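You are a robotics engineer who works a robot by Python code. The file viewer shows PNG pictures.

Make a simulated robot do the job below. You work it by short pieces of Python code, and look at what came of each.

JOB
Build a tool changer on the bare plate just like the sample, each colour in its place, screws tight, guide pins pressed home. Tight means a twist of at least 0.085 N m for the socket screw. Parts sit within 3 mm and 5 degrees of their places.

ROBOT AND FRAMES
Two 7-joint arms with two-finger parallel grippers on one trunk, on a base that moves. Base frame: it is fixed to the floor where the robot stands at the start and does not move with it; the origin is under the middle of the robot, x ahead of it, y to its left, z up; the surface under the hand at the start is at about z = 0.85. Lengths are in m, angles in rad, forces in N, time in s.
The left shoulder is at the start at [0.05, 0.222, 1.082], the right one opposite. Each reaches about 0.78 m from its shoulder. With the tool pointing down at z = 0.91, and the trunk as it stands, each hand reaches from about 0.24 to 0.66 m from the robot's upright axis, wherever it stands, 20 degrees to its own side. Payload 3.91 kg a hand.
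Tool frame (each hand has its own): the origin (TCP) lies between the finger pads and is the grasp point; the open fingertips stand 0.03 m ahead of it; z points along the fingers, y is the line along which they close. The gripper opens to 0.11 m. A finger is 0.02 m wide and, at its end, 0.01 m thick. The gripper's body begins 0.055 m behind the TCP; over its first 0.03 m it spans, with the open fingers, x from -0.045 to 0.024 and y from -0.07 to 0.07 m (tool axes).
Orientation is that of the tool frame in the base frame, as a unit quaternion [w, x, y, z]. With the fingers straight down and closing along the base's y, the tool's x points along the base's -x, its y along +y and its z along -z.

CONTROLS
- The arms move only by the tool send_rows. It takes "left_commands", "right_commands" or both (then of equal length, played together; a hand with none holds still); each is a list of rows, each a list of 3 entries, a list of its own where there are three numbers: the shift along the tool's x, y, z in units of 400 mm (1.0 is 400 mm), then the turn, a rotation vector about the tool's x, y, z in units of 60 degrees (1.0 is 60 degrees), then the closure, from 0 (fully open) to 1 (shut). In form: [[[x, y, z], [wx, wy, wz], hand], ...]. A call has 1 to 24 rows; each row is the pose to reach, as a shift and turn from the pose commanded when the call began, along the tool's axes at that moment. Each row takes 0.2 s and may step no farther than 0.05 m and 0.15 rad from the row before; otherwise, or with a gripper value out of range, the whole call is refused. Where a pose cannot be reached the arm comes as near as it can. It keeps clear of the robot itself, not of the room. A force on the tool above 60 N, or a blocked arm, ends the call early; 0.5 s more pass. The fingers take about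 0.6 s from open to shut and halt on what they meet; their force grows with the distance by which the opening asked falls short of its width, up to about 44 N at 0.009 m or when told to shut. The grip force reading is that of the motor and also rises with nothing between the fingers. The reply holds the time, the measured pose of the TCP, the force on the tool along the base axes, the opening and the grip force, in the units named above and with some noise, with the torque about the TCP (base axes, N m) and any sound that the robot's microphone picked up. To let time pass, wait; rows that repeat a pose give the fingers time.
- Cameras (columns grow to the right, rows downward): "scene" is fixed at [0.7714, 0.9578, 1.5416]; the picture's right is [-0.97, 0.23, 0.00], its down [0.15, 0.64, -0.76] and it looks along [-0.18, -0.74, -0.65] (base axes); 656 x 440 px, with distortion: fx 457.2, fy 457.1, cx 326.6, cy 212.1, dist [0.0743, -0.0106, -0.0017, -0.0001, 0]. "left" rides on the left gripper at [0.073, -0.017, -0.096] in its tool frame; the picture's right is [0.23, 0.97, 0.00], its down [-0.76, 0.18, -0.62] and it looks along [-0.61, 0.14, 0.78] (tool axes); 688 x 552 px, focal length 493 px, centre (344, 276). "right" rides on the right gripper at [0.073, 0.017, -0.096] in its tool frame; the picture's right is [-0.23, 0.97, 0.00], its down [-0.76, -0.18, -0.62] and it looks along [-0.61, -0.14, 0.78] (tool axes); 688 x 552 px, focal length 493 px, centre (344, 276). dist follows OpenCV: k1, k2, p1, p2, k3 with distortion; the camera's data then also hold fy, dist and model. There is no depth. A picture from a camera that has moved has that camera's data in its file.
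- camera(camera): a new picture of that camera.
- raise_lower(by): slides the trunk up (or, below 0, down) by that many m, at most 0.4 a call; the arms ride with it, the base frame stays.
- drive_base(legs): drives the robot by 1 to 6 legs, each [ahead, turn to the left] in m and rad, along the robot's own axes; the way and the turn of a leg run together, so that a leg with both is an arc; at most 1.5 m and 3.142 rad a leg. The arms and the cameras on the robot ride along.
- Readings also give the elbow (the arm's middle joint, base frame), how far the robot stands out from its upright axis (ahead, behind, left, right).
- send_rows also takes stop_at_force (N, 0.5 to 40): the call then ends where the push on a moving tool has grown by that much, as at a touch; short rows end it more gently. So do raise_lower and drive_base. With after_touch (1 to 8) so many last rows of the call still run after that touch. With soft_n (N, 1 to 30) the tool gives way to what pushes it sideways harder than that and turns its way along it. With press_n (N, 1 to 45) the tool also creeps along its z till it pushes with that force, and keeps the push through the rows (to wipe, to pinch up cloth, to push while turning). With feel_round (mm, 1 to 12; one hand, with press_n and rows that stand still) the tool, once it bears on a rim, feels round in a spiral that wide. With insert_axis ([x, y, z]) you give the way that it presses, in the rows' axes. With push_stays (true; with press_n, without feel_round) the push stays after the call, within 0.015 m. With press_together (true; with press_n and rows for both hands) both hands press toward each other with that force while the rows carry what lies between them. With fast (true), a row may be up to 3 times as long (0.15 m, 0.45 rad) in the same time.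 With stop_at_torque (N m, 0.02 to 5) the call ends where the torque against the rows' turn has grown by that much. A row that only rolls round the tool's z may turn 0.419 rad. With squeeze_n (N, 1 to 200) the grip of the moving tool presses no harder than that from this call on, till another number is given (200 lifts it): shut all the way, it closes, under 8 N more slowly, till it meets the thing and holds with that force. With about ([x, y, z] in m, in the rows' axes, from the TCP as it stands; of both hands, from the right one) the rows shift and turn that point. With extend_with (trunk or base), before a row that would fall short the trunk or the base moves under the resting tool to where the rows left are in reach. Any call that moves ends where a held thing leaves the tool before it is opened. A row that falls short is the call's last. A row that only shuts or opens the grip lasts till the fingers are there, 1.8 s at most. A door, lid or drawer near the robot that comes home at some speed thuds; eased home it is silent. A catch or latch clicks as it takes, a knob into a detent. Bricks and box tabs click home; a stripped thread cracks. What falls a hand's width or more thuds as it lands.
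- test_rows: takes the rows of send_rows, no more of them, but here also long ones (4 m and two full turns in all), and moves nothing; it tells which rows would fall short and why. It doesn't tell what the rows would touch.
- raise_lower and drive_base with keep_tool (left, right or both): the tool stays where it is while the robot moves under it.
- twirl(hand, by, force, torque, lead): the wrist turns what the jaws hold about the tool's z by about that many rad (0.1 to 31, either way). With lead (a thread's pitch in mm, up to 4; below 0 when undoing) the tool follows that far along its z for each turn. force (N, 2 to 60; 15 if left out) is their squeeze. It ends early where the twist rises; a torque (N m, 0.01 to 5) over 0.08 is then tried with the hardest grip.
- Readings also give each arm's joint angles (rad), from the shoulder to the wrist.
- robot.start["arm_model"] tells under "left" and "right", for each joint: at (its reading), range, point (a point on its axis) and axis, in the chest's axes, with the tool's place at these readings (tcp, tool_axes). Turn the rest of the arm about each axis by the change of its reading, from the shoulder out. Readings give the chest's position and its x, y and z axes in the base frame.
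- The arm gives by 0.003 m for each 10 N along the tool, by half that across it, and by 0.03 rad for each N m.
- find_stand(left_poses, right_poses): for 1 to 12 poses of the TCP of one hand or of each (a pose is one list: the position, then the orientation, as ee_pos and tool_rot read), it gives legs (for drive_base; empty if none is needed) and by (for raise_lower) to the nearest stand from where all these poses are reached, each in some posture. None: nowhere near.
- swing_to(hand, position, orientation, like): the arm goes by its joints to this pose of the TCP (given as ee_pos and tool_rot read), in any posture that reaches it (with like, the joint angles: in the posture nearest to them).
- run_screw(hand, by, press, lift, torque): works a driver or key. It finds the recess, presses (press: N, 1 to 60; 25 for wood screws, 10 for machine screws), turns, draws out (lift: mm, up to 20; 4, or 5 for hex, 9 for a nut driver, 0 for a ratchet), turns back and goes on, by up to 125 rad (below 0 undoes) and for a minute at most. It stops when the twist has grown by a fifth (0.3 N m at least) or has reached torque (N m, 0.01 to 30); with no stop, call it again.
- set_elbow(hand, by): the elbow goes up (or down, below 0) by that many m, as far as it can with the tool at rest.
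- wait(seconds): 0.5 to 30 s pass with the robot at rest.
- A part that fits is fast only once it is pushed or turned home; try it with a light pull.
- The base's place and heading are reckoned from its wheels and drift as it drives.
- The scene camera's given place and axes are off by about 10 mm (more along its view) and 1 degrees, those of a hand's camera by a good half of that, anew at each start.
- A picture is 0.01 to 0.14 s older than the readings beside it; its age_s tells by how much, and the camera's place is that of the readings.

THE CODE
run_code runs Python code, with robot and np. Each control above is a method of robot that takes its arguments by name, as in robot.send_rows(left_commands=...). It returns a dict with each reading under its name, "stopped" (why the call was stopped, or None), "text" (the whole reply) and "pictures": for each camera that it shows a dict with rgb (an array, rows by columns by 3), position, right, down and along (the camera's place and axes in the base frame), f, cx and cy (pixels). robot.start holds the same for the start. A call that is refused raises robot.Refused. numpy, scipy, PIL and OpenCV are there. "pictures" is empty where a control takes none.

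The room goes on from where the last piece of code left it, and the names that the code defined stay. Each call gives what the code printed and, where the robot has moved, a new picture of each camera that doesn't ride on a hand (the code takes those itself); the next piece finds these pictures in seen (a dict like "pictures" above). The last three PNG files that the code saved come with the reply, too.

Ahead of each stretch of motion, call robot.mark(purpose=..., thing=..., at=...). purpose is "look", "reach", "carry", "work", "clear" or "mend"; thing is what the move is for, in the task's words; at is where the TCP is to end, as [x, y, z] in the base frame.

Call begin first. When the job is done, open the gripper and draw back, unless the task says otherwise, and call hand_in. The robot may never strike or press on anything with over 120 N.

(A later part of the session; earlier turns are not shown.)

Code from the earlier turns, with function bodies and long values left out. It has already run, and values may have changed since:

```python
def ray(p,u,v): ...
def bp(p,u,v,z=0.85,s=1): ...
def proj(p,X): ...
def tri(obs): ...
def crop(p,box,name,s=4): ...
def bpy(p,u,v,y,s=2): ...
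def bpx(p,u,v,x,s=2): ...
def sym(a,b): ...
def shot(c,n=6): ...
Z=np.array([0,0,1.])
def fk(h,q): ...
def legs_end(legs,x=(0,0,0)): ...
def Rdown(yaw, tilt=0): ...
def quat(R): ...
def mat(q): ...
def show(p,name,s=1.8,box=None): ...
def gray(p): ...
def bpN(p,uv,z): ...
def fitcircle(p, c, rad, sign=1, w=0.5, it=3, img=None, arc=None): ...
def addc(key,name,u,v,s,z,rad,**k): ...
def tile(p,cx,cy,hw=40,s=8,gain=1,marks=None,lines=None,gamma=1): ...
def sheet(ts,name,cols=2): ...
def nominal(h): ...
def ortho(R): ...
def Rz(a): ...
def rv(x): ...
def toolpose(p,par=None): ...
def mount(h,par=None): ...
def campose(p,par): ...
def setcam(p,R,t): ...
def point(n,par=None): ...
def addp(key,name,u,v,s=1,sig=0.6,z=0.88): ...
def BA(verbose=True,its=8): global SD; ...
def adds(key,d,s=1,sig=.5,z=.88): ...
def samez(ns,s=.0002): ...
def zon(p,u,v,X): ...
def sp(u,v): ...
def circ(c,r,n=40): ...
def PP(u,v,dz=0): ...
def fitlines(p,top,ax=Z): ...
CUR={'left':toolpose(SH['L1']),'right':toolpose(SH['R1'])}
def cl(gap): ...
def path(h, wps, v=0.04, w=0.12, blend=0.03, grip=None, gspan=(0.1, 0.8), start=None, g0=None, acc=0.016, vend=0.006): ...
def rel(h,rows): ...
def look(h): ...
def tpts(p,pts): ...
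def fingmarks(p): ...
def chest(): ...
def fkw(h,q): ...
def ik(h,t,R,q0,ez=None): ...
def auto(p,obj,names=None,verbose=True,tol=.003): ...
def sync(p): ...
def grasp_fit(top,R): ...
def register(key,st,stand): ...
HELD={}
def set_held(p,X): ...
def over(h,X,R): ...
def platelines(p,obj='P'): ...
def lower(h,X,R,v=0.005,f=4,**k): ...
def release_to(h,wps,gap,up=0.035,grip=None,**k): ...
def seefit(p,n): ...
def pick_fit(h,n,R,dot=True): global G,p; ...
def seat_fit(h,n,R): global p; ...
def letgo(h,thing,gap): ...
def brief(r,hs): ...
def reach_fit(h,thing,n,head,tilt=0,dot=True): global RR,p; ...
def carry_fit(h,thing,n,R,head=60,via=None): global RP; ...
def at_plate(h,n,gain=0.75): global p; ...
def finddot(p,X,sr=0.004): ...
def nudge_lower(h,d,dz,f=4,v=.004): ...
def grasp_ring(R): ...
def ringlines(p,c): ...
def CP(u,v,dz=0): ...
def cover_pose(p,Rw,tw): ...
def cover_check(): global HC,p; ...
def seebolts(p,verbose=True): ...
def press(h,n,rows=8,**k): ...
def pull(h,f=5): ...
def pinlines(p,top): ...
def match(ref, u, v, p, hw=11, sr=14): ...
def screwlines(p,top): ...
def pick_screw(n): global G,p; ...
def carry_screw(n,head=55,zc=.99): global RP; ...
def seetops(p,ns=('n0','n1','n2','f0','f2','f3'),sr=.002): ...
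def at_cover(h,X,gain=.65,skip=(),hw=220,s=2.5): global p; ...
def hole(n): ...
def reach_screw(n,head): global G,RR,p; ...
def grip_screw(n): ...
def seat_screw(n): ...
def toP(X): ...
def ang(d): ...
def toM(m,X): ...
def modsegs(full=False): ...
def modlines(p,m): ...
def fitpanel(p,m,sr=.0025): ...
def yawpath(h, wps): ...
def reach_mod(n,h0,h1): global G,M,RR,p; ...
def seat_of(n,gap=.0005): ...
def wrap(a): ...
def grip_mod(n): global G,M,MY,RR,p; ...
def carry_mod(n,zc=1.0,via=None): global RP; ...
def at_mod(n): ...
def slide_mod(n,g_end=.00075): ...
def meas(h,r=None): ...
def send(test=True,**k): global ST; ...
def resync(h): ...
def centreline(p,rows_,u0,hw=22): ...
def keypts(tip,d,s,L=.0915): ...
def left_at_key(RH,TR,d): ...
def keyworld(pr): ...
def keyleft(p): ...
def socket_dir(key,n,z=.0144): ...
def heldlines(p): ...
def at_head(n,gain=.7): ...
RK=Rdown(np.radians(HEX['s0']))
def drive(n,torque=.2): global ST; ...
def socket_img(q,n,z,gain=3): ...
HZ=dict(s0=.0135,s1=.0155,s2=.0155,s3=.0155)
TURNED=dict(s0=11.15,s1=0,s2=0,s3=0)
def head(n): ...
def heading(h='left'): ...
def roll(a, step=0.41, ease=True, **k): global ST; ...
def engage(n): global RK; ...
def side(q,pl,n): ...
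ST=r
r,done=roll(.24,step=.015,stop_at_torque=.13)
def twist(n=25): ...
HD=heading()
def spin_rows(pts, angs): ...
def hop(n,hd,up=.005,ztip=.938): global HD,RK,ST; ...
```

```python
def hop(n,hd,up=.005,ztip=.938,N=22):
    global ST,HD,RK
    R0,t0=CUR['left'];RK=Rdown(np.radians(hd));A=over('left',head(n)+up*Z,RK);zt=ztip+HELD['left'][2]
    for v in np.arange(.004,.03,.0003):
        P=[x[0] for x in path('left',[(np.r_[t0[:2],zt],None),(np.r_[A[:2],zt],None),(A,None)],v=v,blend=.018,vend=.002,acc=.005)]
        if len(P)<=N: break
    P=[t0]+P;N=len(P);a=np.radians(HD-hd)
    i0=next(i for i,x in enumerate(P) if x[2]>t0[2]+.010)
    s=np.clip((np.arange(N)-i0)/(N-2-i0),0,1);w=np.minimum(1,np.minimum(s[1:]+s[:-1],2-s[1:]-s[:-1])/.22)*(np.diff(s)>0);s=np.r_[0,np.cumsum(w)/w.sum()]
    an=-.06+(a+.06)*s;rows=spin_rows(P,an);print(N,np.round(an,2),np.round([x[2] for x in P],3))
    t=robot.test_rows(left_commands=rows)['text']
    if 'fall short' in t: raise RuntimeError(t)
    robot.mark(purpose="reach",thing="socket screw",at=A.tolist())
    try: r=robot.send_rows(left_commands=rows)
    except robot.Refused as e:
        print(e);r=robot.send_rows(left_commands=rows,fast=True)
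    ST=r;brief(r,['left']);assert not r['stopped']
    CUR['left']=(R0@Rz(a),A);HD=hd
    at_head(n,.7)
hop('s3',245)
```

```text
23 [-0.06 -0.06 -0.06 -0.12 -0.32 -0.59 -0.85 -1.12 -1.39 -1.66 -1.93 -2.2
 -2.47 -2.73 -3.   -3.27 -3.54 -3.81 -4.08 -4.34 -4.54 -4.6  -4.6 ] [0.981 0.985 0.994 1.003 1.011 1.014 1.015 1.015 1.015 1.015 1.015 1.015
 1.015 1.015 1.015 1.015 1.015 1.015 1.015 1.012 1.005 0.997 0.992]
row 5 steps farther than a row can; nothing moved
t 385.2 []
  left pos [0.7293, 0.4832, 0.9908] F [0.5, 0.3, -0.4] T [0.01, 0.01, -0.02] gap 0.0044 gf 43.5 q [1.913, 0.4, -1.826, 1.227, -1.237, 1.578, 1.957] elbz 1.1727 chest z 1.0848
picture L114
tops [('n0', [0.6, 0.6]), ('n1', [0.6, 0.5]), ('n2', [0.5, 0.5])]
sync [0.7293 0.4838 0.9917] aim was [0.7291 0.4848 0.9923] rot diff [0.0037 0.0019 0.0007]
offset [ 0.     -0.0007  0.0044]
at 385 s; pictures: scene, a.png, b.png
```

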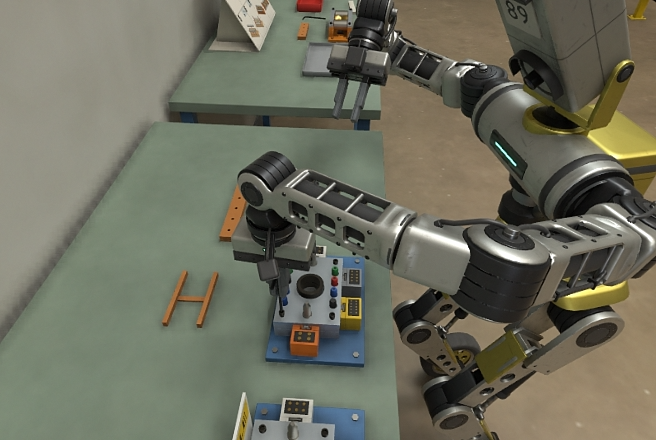

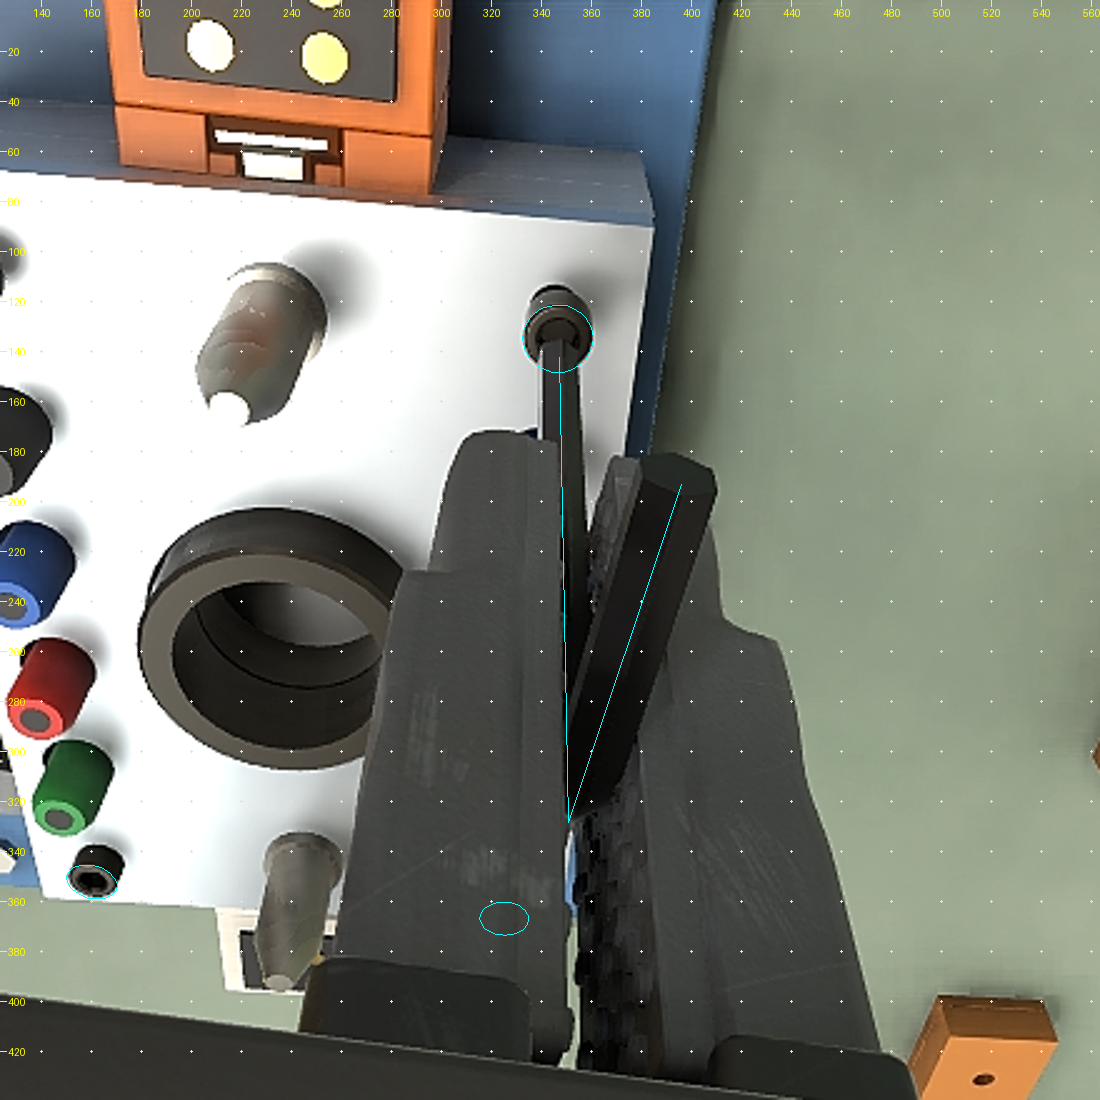

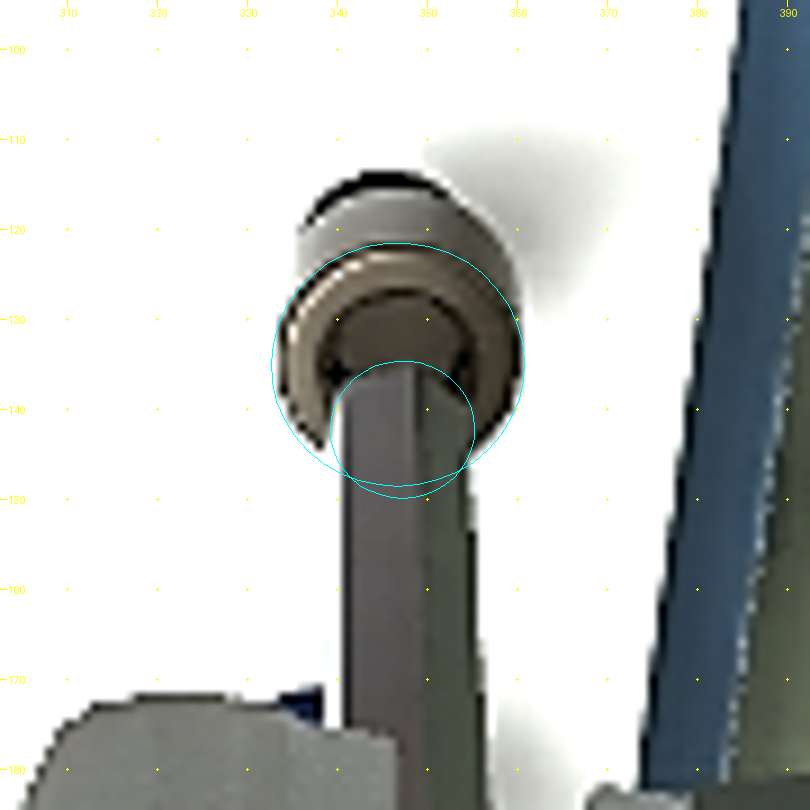

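```python
robot.mark(purpose="work",thing="socket screw",at=over('left',head('s3')-.003*Z,RK).tolist())
d=engage('s3');print(d)
```

```text
picture L115
tops [('n0', [0.5, 0.5]), ('n1', [0.5, 0.5]), ('n2', [0.5, 0.5])]
sync [0.7293 0.4838 0.9917] aim was [0.7292 0.4841 0.9919] rot diff [0.0038 0.0019 0.0007]
offset [ 0.     -0.0007  0.0044]
t 386.8 ["stopped in row 6 (left hand): the force on the tool changed by as much as was asked; the commanded pose now lies on the row's line, as far along as the tool got"]
  left pos [0.7288, 0.4839, 0.9868] F [0.0, 0.1, 0.2] T [-0.05, -0.03, 0.01] gap 0.0044 gf 43.8 q [1.908, 0.41, -1.827, 1.241, -1.246, 1.564, 1.96] elbz 1.1721 chest z 1.0848
picture L116
tops [('n0', [-0.1, 0.6]), ('n1', [-0.2, 0.5]), ('n2', [-0.2, 0.4])]
sync [0.7291 0.4846 0.9868] aim was [0.7287 0.4848 0.9868] rot diff [ 0.0039 -0.0016 -0.0026]
offset [ 0.0001  0.0001 -0.0005]
-0.0004964891812444527
at 387 s; pictures: scene, a.png, b.png
```

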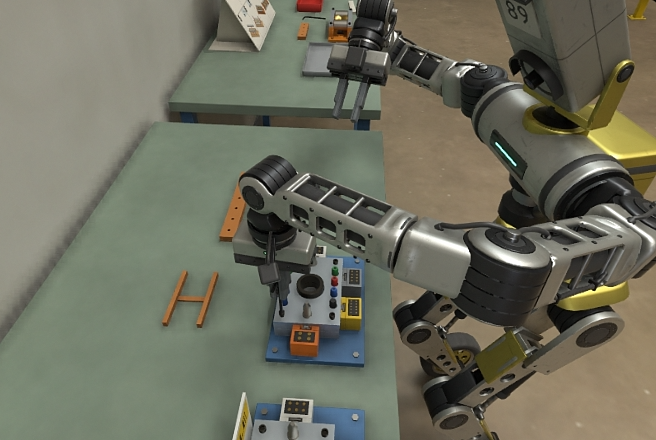

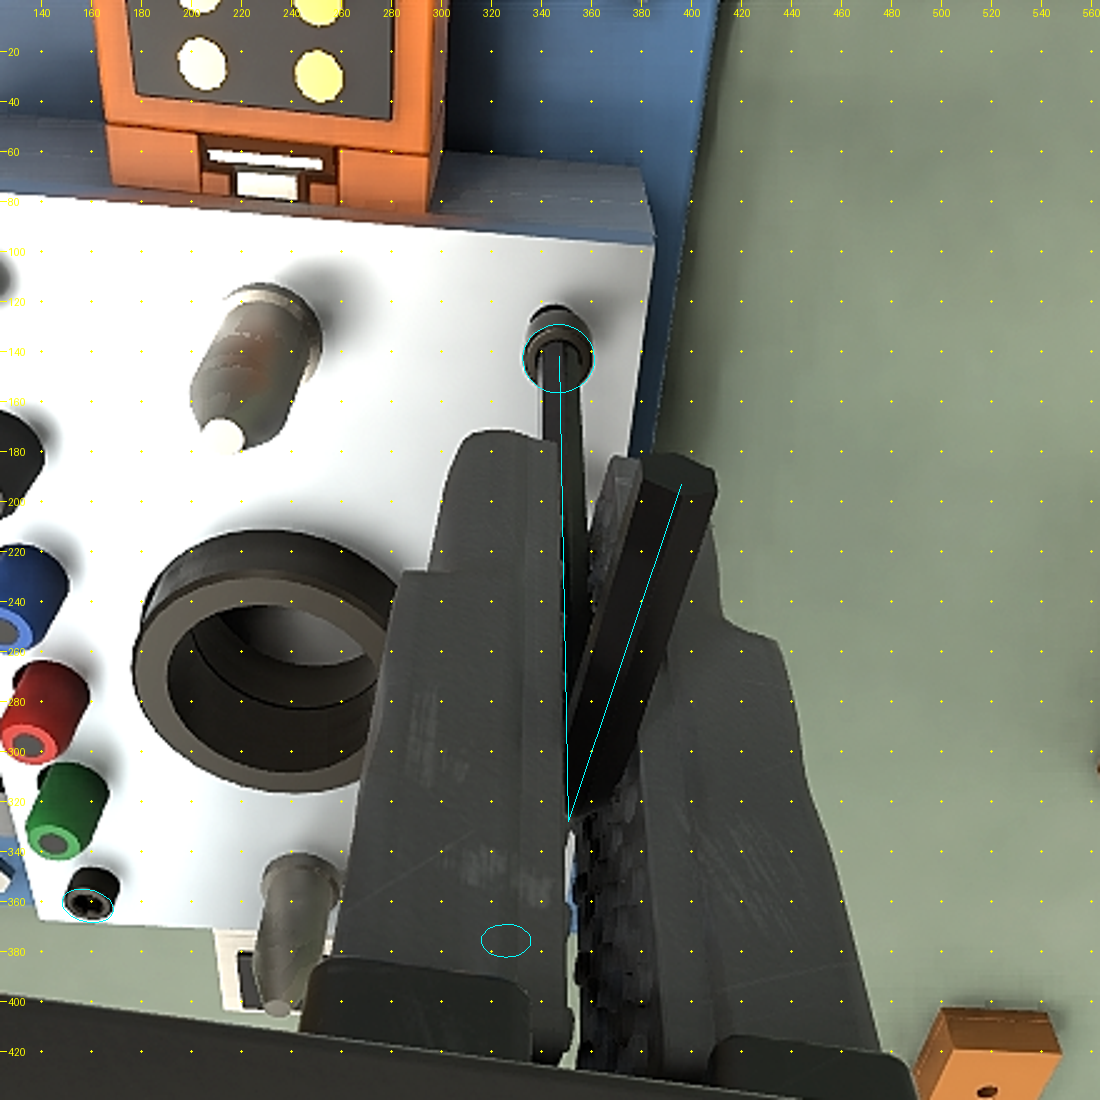

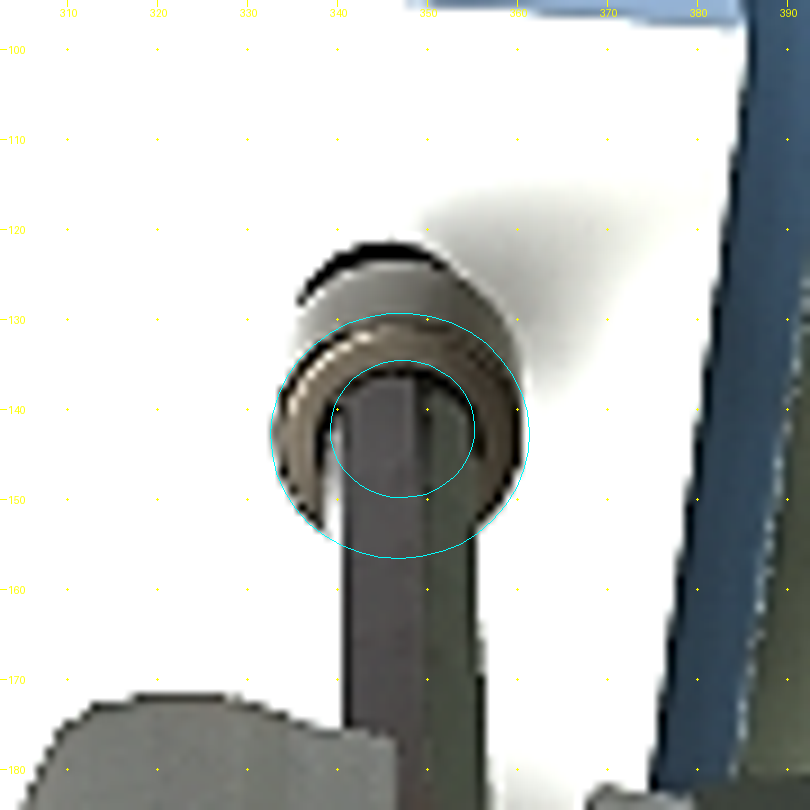

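```python
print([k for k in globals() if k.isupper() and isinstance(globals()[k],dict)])
PI_=[v for k,v in globals().items() if isinstance(v,dict) and 'L116' in v and isinstance(v['L116'],dict)][0]
ims=[socket_img(PI_['L116'],'s0',.012,2),socket_img(PI_['L114'],'s0',.012,2),socket_img(PI_['L114'],'s3',.0155,3),socket_img(PI_['L112'],'s3',.0155,4),socket_img(PI_['L113'],'s3',.0155,4),socket_img(PI_['L110'],'s3',.0155,4),socket_img(PI_['L116'],'s1',.0155,3),socket_img(PI_['L114'],'s1',.0155,3)]
sheet(ims,'a.png',4)
```

```text
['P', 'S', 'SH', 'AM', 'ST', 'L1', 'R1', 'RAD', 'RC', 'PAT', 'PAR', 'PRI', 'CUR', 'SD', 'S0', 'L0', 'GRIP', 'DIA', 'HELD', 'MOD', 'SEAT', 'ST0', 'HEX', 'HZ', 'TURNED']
at 387 s; pictures: a.png
```

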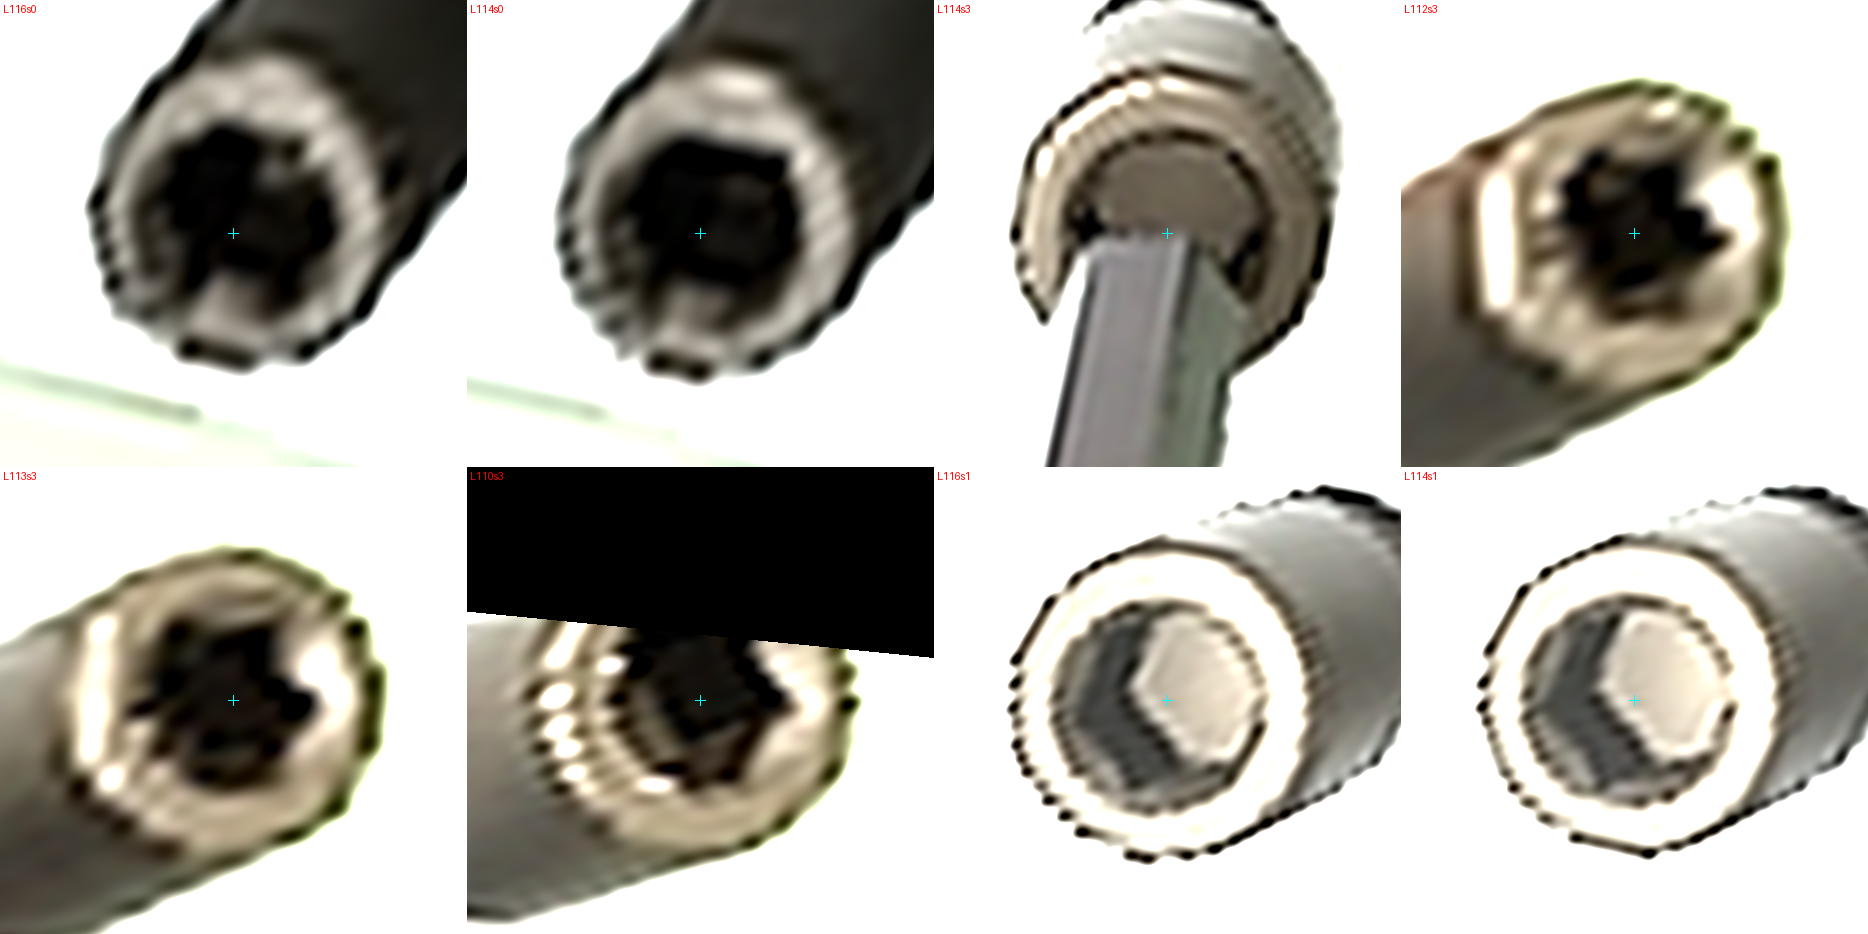

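```python
z0=ST['left_ee_pos'][2]
r,done=roll(.25,step=.025,press_n=3);HD-=np.degrees(done)
print('sank',z0-r['left_ee_pos'][2])
```

```text
t 389.2 []
  left pos [0.7298, 0.4847, 0.9841] F [0.7, -0.1, 2.6] T [-0.02, -0.06, 0.02] gap 0.0044 gf 43.7 q [1.888, 0.412, -1.806, 1.239, -1.264, 1.573, 1.716] elbz 1.1694 chest z 1.0848
rolled 0.25 heading -129.3
sank 0.0027000000000000357
at 389 s; pictures: scene
```

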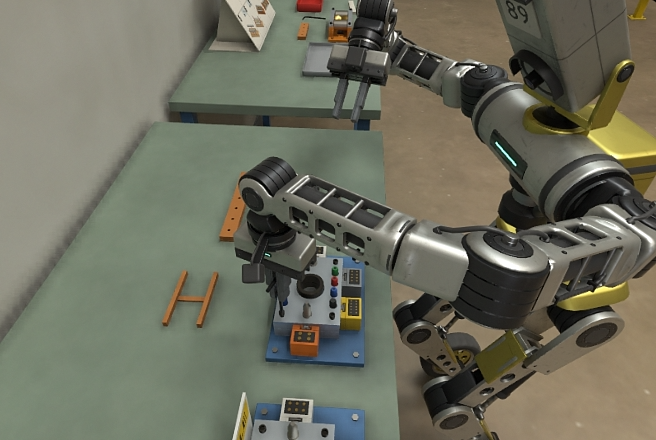

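```python
def stroke(n,qend=-2.6,step=.33,amax=9,**k):
    global HD
    a=min(amax,ST['left_joint angles'][6]-qend)
    r,done=roll(a,step=step,press_n=5,stop_at_torque=.1,**k);HD-=np.degrees(done);TURNED[n]+=done
    print('total',round(TURNED[n],2));return r
def rewind(n,a=5*np.pi/3+.14):
    global ST,HD
    R0,t0=CUR['left'];m=int(np.ceil((a-.03)/.41));w=np.r_[.5,np.ones(m-1),.5]
    an=np.r_[.03,.03,.03,.03+np.cumsum(w)/w.sum()*(a-.03)];zs=np.r_[.003,.007,[.0085]*(len(an)-2)]
    rows=[[[0,0,-float(z)/.4],[0,0,-float(x)/(np.pi/3)],1.] for z,x in zip(zs,an)]
    t=robot.test_rows(left_commands=rows)['text']
    if 'fall short' in t: raise RuntimeError(t)
    r=robot.send_rows(left_commands=rows,about=[-.0004,0,.0775]);ST=r;brief(r,['left']);assert not r['stopped']
    CUR['left']=(R0@Rz(-a),meas('left')[1]);HD+=np.degrees(a)
def enter(n):
    global HD
    HZ[n]=max(.012,.0155-TURNED[n]/(2*np.pi)*.001)
    d=engage(n);z0=ST['left_ee_pos'][2]
    if d<-.002: return True
    r,done=roll(.25,step=.03,press_n=3);HD-=np.degrees(done);s=z0-r['left_ee_pos'][2]
    print('touch at',round(d,4),'sank',round(s,4))
    if s>.0015: TURNED[n]+=.1
    return s>.0015
TURNED['s3']=.15
stroke('s3');rewind('s3');print(enter('s3'))
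```

```text
t 392.7 []
  left pos [0.7283, 0.484, 0.9839] F [-0.8, -1.1, 6.3] T [-0.07, -0.04, 0.02] gap 0.0044 gf 44.1 q [1.73, 0.435, -1.532, 1.251, -1.466, 1.712, -2.566] elbz 1.1295 chest z 1.0848
rolled 4.315 heading -16.6
total 4.46
t 396.7 []
  left pos [0.7284, 0.4845, 0.9889] F [0.1, -0.1, -0.3] T [0.01, -0.02, 0.02] gap 0.0044 gf 43.7 q [1.881, 0.417, -1.773, 1.239, -1.281, 1.597, 2.773] elbz 1.1654 chest z 1.0849
picture L117
L117 [('bolt3', -0.3, 0.1)]
tops [('n2', [-0.2, 0.0]), ('f0', [-0.3, 0.1]), ('f2', [-0.3, 0.0]), ('f3', [-0.2, -0.0])]
sync [0.7287 0.4855 0.9892] aim was [0.7284 0.4853 0.9889] rot diff [ 0.0032 -0.0005 -0.0041]
offset [0.     0.001  0.0026]
t 398.4 ["stopped in row 5 (left hand): the force on the tool changed by as much as was asked; the commanded pose now lies on the row's line, as far along as the tool got"]
  left pos [0.7292, 0.4843, 0.9845] F [-0.6, 0.4, 0.9] T [0.01, -0.04, 0.03] gap 0.0044 gf 43.9 q [1.873, 0.419, -1.777, 1.246, -1.286, 1.587, 2.78] elbz 1.1642 chest z 1.0848
picture L118
L118 [('bolt3', 0.5, 0.3)]
tops [('n2', [0.2, 0.0]), ('f0', [0.4, -0.2]), ('f2', [0.5, -0.0]), ('f3', [0.5, 0.0])]
sync [0.7287 0.4849 0.9837] aim was [0.7292 0.4851 0.9845] rot diff [ 0.0027  0.     -0.0034]
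offset [-0.      0.0003 -0.0029]
True
at 398 s; pictures: scene, a.png, b.png
```

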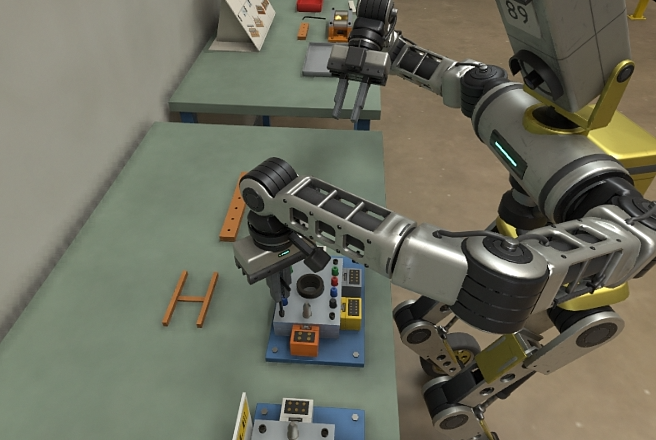

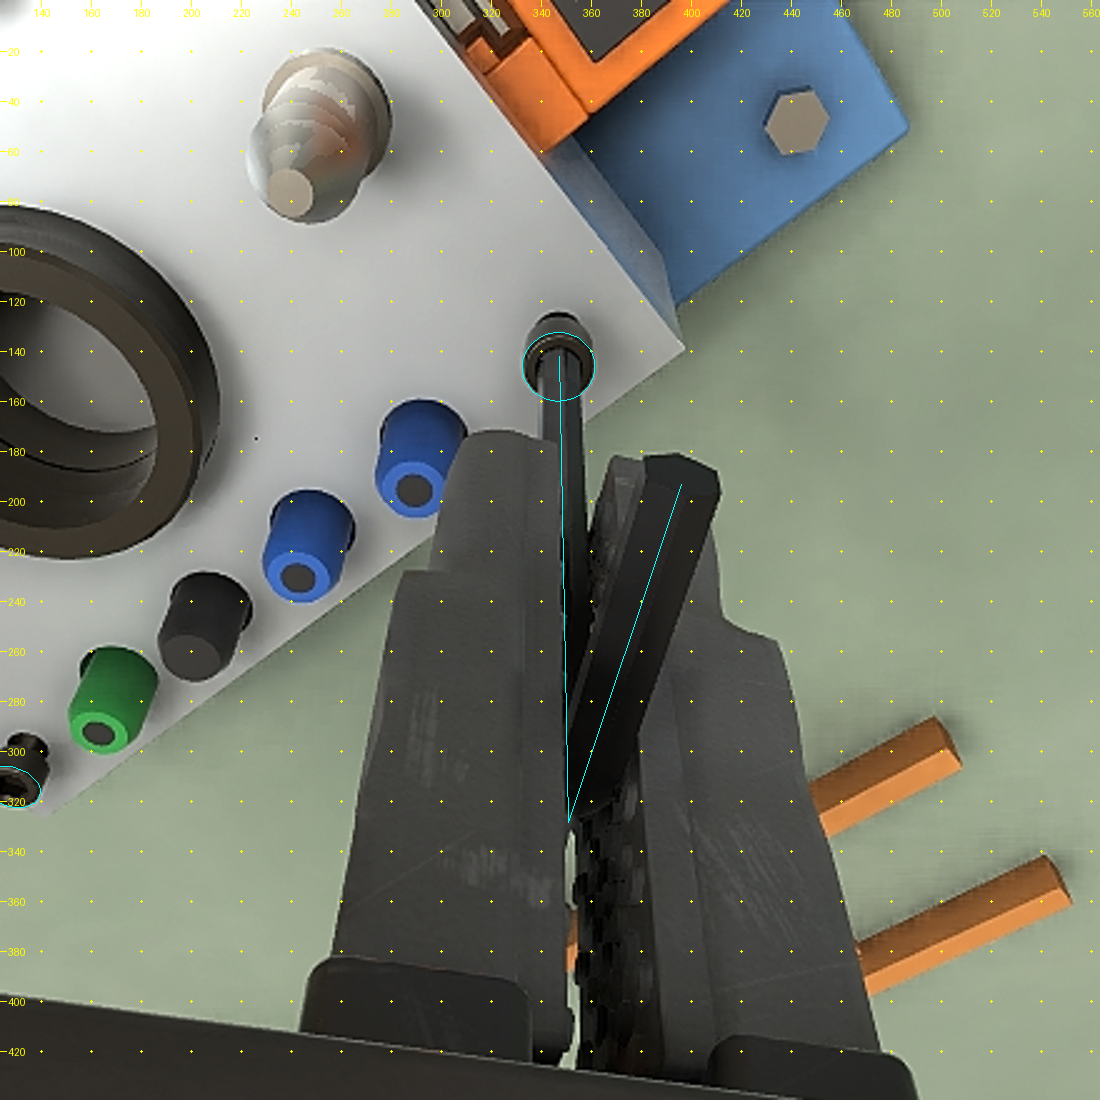

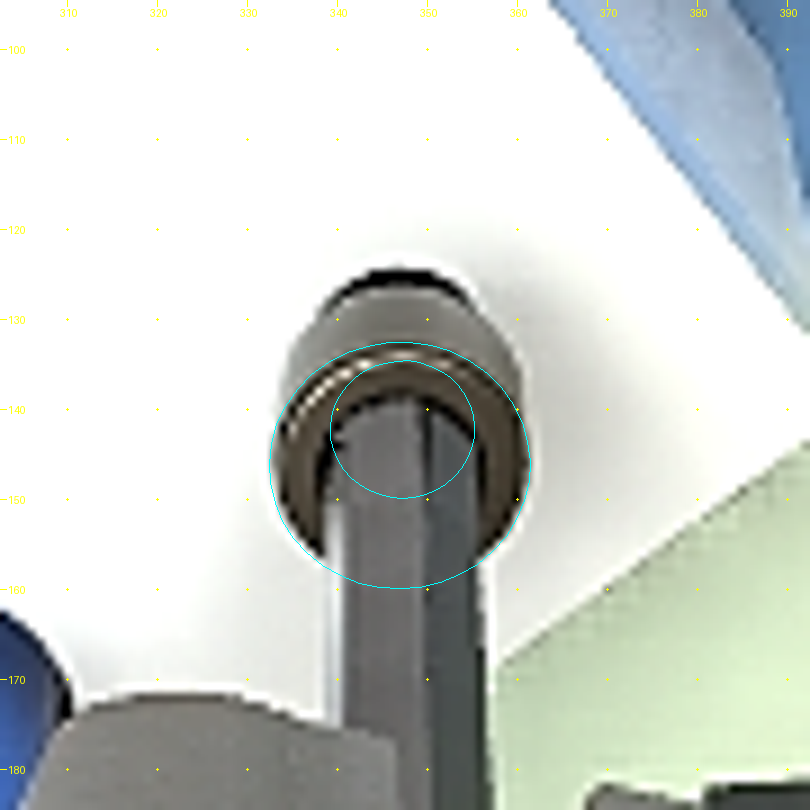

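```python
BACK=5*np.pi/3+.09
for i in range(2):
    r=stroke('s3');assert not r['stopped']
    rewind('s3',BACK);assert enter('s3')
```

```text
t 402.5 []
  left pos [0.727, 0.4841, 0.982] F [0.6, 0.2, 3.1] T [0.06, 0.03, 0.03] gap 0.0044 gf 44.3 q [1.705, 0.428, -1.496, 1.244, -1.494, 1.737, -2.573] elbz 1.1246 chest z 1.0849
rolled 5.377 heading -16.8
total 9.84
t 406.3 []
  left pos [0.7294, 0.4845, 0.9886] F [0.3, -1.3, 0.9] T [-0.03, 0.02, -0.02] gap 0.0044 gf 43.5 q [1.819, 0.424, -1.669, 1.236, -1.358, 1.651, 2.733] elbz 1.1508 chest z 1.0851
picture L119
L119 [('bolt3', -0.3, 0.7)]
tops [('n2', [-0.0, 0.5]), ('f0', [0.0, 0.7]), ('f2', [-0.0, 0.7]), ('f3', [-0.1, 0.6])]
sync [0.7292 0.4848 0.9892] aim was [0.7294 0.4853 0.9886] rot diff [ 0.0003  0.0018 -0.0047]
offset [ 0.0003 -0.      0.0035]
t 408.1 ["stopped in row 5 (left hand): the force on the tool changed by as much as was asked; the commanded pose now lies on the row's line, as far along as the tool got"]
  left pos [0.7285, 0.484, 0.9815] F [-0.3, 0.3, 0.6] T [0.0, -0.02, 0.0] gap 0.0044 gf 43.8 q [1.81, 0.428, -1.672, 1.246, -1.365, 1.639, 2.738] elbz 1.1485 chest z 1.085
picture L120
L120 [('bolt3', -0.2, -0.2)]
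tops [('n2', [0.2, 0.0]), ('f0', [0.0, 0.2]), ('f2', [-0.0, 0.1]), ('f3', [-0.1, 0.0])]
sync [0.7288 0.485  0.9827] aim was [0.7285 0.4847 0.9815] rot diff [-0.      0.0012 -0.0028]
offset [-0.0001  0.0002 -0.003 ]
t 412.1 []
  left pos [0.727, 0.484, 0.9822] F [1.1, 1.6, 5.7] T [0.02, -0.01, -0.01] gap 0.0044 gf 43.7 q [1.688, 0.428, -1.468, 1.251, -1.52, 1.749, -2.578] elbz 1.1207 chest z 1.0851
rolled 5.336 heading -17.5
total 15.18
t 415.9 []
  left pos [0.7286, 0.4848, 0.9876] F [0.0, 0.4, 0.0] T [0.01, -0.07, -0.02] gap 0.0044 gf 44.0 q [1.768, 0.428, -1.583, 1.237, -1.421, 1.695, 2.737] elbz 1.137 chest z 1.0848
picture L121
L121 [('bolt3', -0.2, 0.1)]
tops [('n2', [-0.2, 0.2]), ('f0', [-0.1, 0.1]), ('f2', [-0.2, 0.2]), ('f3', [-0.3, 0.2])]
sync [0.7289 0.4849 0.9879] aim was [0.7286 0.4855 0.9876] rot diff [-0.0028  0.0023  0.0023]
offset [-0.     -0.0002  0.003 ]
t 417.6 ["stopped in row 5 (left hand): the force on the tool changed by as much as was asked; the commanded pose now lies on the row's line, as far along as the tool got"]
  left pos [0.7286, 0.4853, 0.9817] F [0.6, -0.4, 0.1] T [0.01, -0.04, -0.03] gap 0.0044 gf 43.8 q [1.758, 0.431, -1.585, 1.246, -1.428, 1.684, 2.737] elbz 1.1364 chest z 1.0848
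picture L122
L122 [('bolt3', -0.0, 0.9)]
tops [('n2', [-0.1, 0.7]), ('f0', [0.0, 0.7]), ('f2', [0.0, 0.8]), ('f3', [0.0, 0.8])]
sync [0.7288 0.4852 0.9819] aim was [0.7286 0.486  0.9817] rot diff [-0.0018  0.0027 -0.0004]
offset [-0.0001  0.0002 -0.0029]
at 418 s; pictures: scene, a.png, b.png
```

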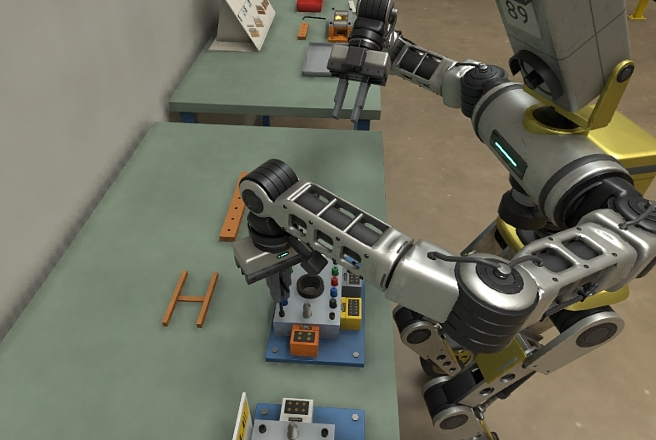

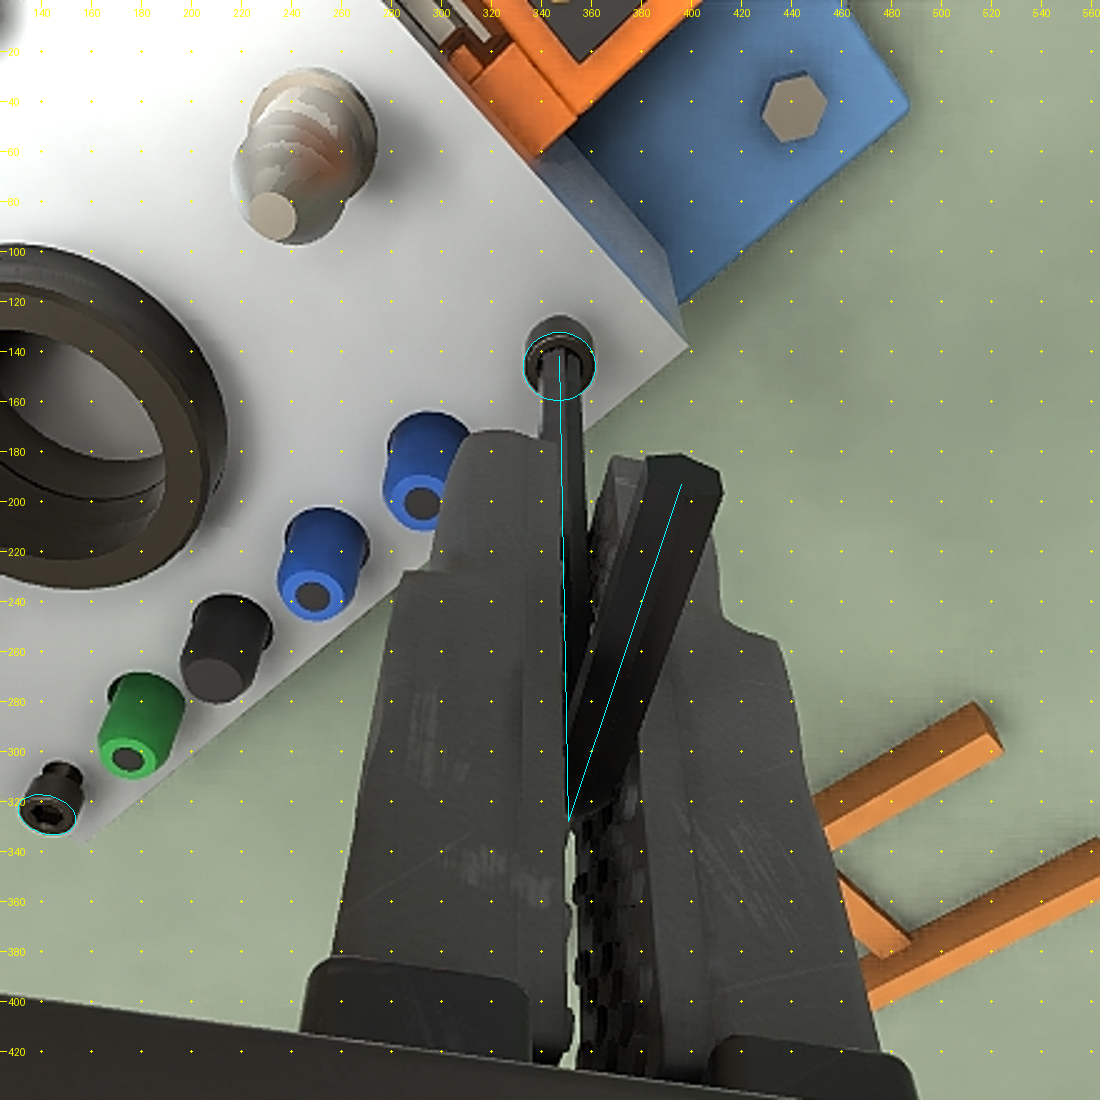

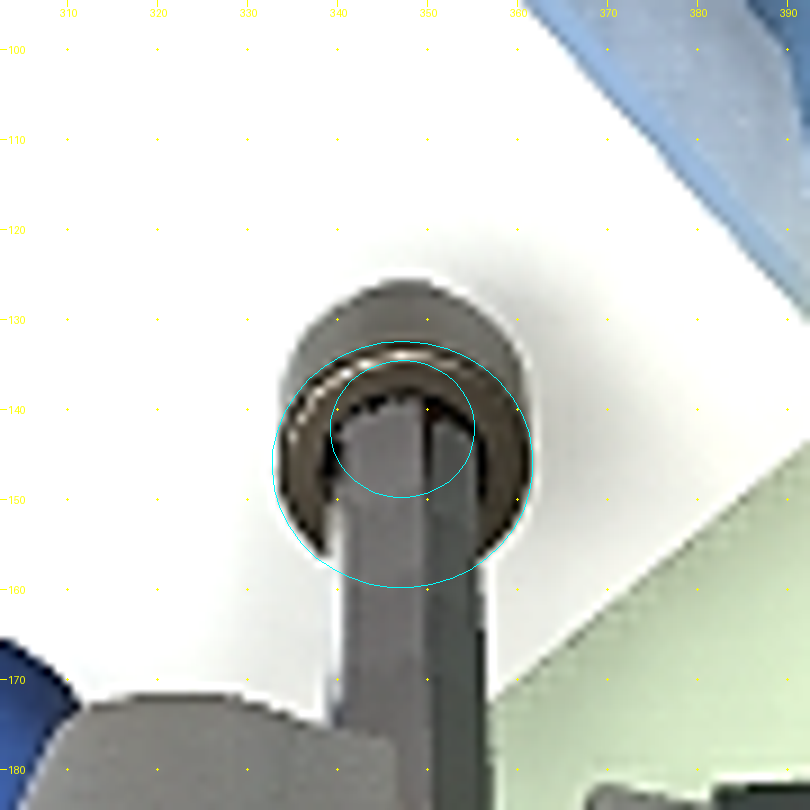

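```python
r=stroke('s3',amax=3.3,step=.3)
if not r['stopped']: r=stroke('s3',qend=-2.9,amax=2.39,step=.1)
at_head('s3',1)
```

```text
t 420.5 []
  left pos [0.728, 0.4825, 0.9804] F [1.7, 0.0, 3.3] T [0.0, -0.1, 0.03] gap 0.0044 gf 44.4 q [1.695, 0.429, -1.48, 1.257, -1.513, 1.738, -0.548] elbz 1.1209 chest z 1.0848
rolled 3.3 heading 98.5
total 18.48
t 425.7 []
  left pos [0.7274, 0.4831, 0.9804] F [-0.3, 0.0, 4.9] T [0.01, 0.0, -0.01] gap 0.0044 gf 44.3 q [1.67, 0.424, -1.44, 1.246, -1.541, 1.766, -2.906] elbz 1.1142 chest z 1.0848
rolled 2.351 heading -36.2
total 20.83
picture L123
L123 [('bolt3', -0.4, 0.1)]
tops [('f0', [-0.6, 0.5]), ('f2', [-0.6, 0.4]), ('f3', [-0.5, 0.3])]
sync [0.7284 0.4845 0.981 ] aim was [0.7274 0.4838 0.9804] rot diff [ 0.0035  0.0006 -0.0008]
offset [-0.0001  0.0001 -0.0038]
at 426 s; pictures: scene, a.png, b.png
```

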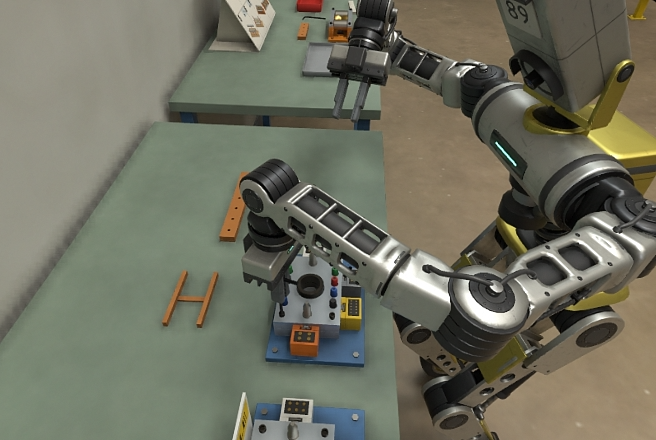

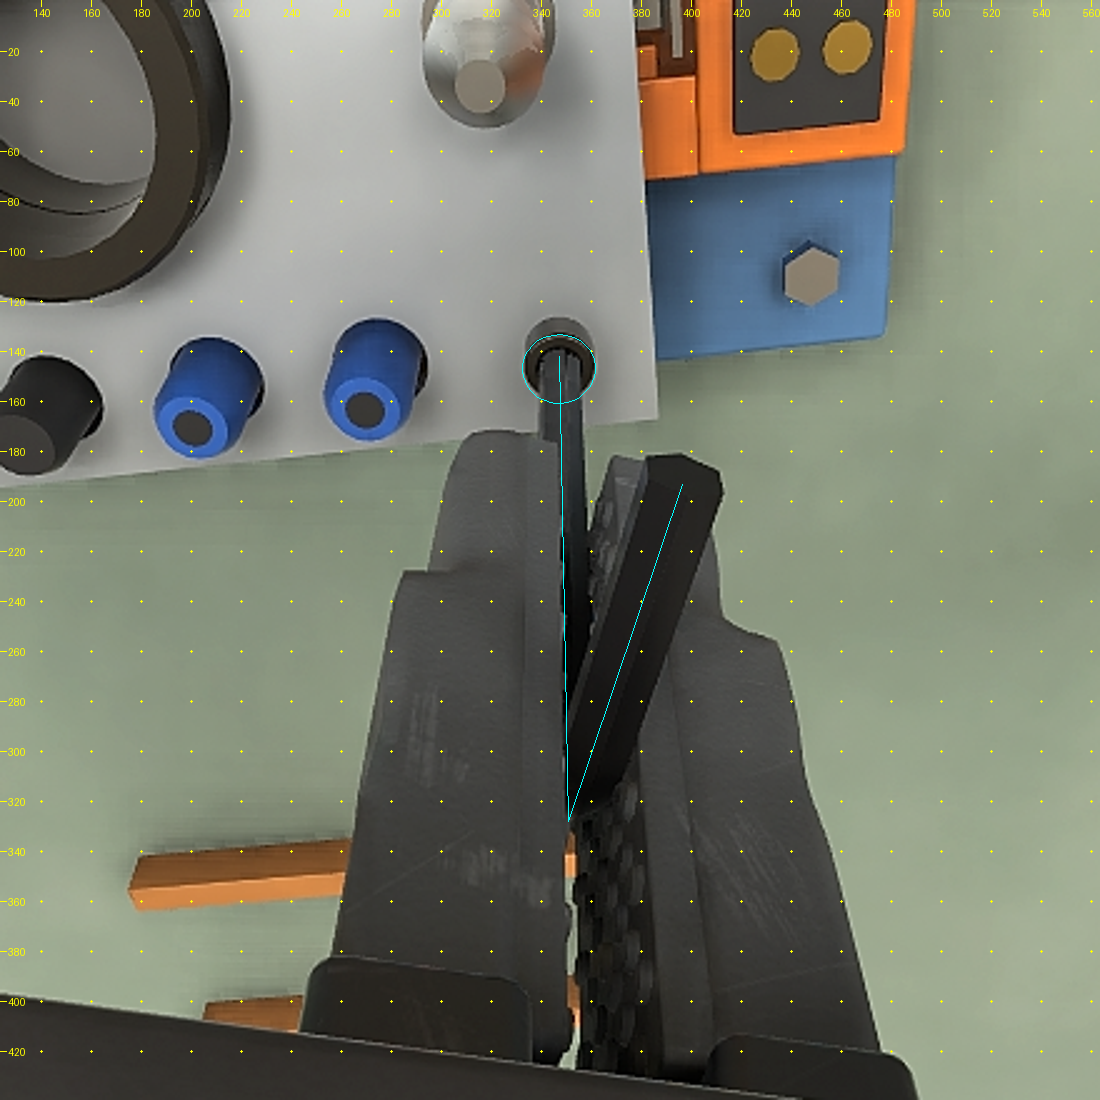

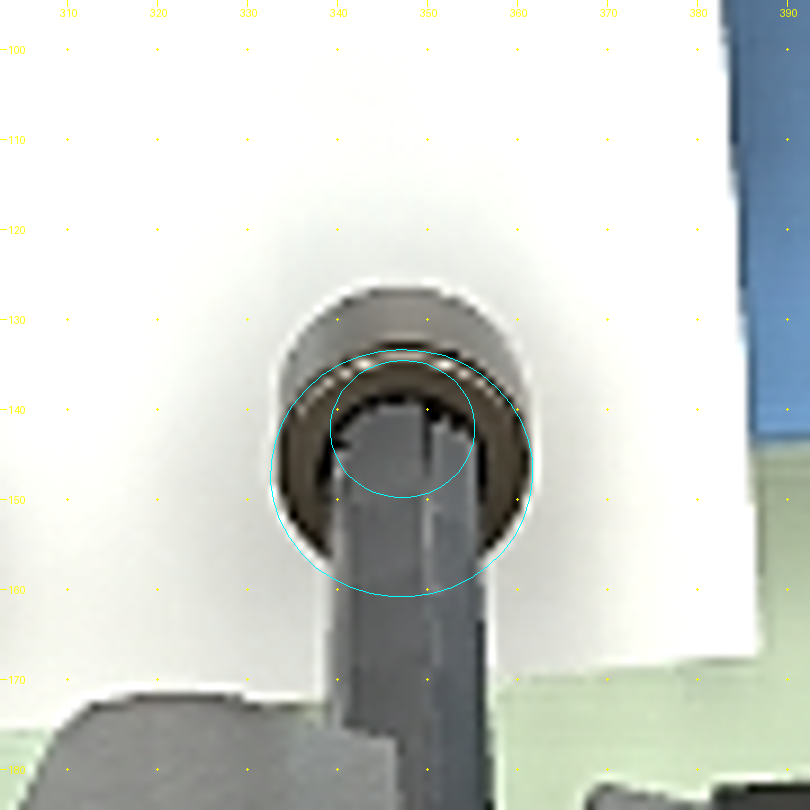

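```python
def snug(n,step=.08,tq=.15):
    global HD
    while True:
        a=min(24*step-.001,ST['left_joint angles'][6]+2.9)
        if a<.1: return False
        r,done=roll(a,step=step,press_n=5,stop_at_torque=tq);HD-=np.degrees(done);TURNED[n]+=done;print('total',round(TURNED[n],2))
        if r['stopped']: return True
rewind('s3',BACK);assert enter('s3')
print(snug('s3'));HZ['s3']=.012;at_head('s3',1)
```

```text
t 429.6 []
  left pos [0.7275, 0.4849, 0.9859] F [-0.9, -0.1, -0.7] T [0.02, -0.01, -0.01] gap 0.0044 gf 44.8 q [1.721, 0.433, -1.51, 1.251, -1.477, 1.728, 2.417] elbz 1.1279 chest z 1.0856
picture L124
tops [('n0', [-0.7, 0.1]), ('n1', [-0.8, 0.1]), ('n2', [-0.8, 0.1]), ('f0', [-0.7, 0.2])]
sync [0.7279 0.4852 0.9861] aim was [0.7275 0.4856 0.9859] rot diff [-0.0047 -0.0001 -0.0013]
offset [-0.001   0.      0.0022]
t 431.1 ["stopped in row 5 (left hand): the force on the tool changed by as much as was asked; the commanded pose now lies on the row's line, as far along as the tool got"]
  left pos [0.7285, 0.4855, 0.9811] F [-0.3, -0.6, -0.1] T [0.03, 0.0, 0.04] gap 0.0044 gf 44.5 q [1.712, 0.433, -1.513, 1.248, -1.482, 1.719, 2.414] elbz 1.1252 chest z 1.0856
picture L125
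tops [('n0', [-0.0, 0.6]), ('n1', [-0.1, 0.6]), ('n2', [-0.1, 0.6]), ('f0', [-0.1, 0.6])]
sync [0.7291 0.4853 0.9811] aim was [0.7286 0.4862 0.9811] rot diff [-0.0029  0.0008 -0.0026]
offset [ 0.0001  0.0002 -0.0028]
t 436.3 []
  left pos [0.7302, 0.4833, 0.9806] F [0.4, 0.3, 5.5] T [0.05, 0.04, 0.0] gap 0.0044 gf 44.3 q [1.686, 0.428, -1.471, 1.25, -1.52, 1.742, 0.504] elbz 1.1211 chest z 1.0856
rolled 1.917 heading 159.0
total 22.75
t 441.7 []
  left pos [0.7301, 0.483, 0.9803] F [-2.2, 0.6, 5.1] T [0.03, 0.17, 0.03] gap 0.0044 gf 44.5 q [1.669, 0.421, -1.442, 1.237, -1.538, 1.763, -1.424] elbz 1.1174 chest z 1.0865
rolled 1.924 heading 49.0
total 24.67
t 445.9 ['stopped in row 17 (left hand): the torque grew by the amount asked; the commanded pose is now the measured one']
  left pos [0.7297, 0.4838, 0.9802] F [0.2, 0.1, 0.5] T [-0.02, -0.01, -0.05] gap 0.0044 gf 44.3 q [1.662, 0.424, -1.428, 1.248, -1.548, 1.77, -2.693] elbz 1.1115 chest z 1.0856
rolled 1.27 heading -23.7
total 25.94
True
picture L126
L126 [('bolt3', 1.1, 0.1)]
tops [('f0', [0.9, 0.1]), ('f2', [0.9, 0.1]), ('f3', [1.0, 0.1])]
sync [0.7286 0.4844 0.9802] aim was [0.7298 0.4845 0.9802] rot diff [ 0.0032  0.0022 -0.0065]
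offset [-0.0001  0.0001 -0.0035]
at 446 s; pictures: scene, a.png, b.png
```

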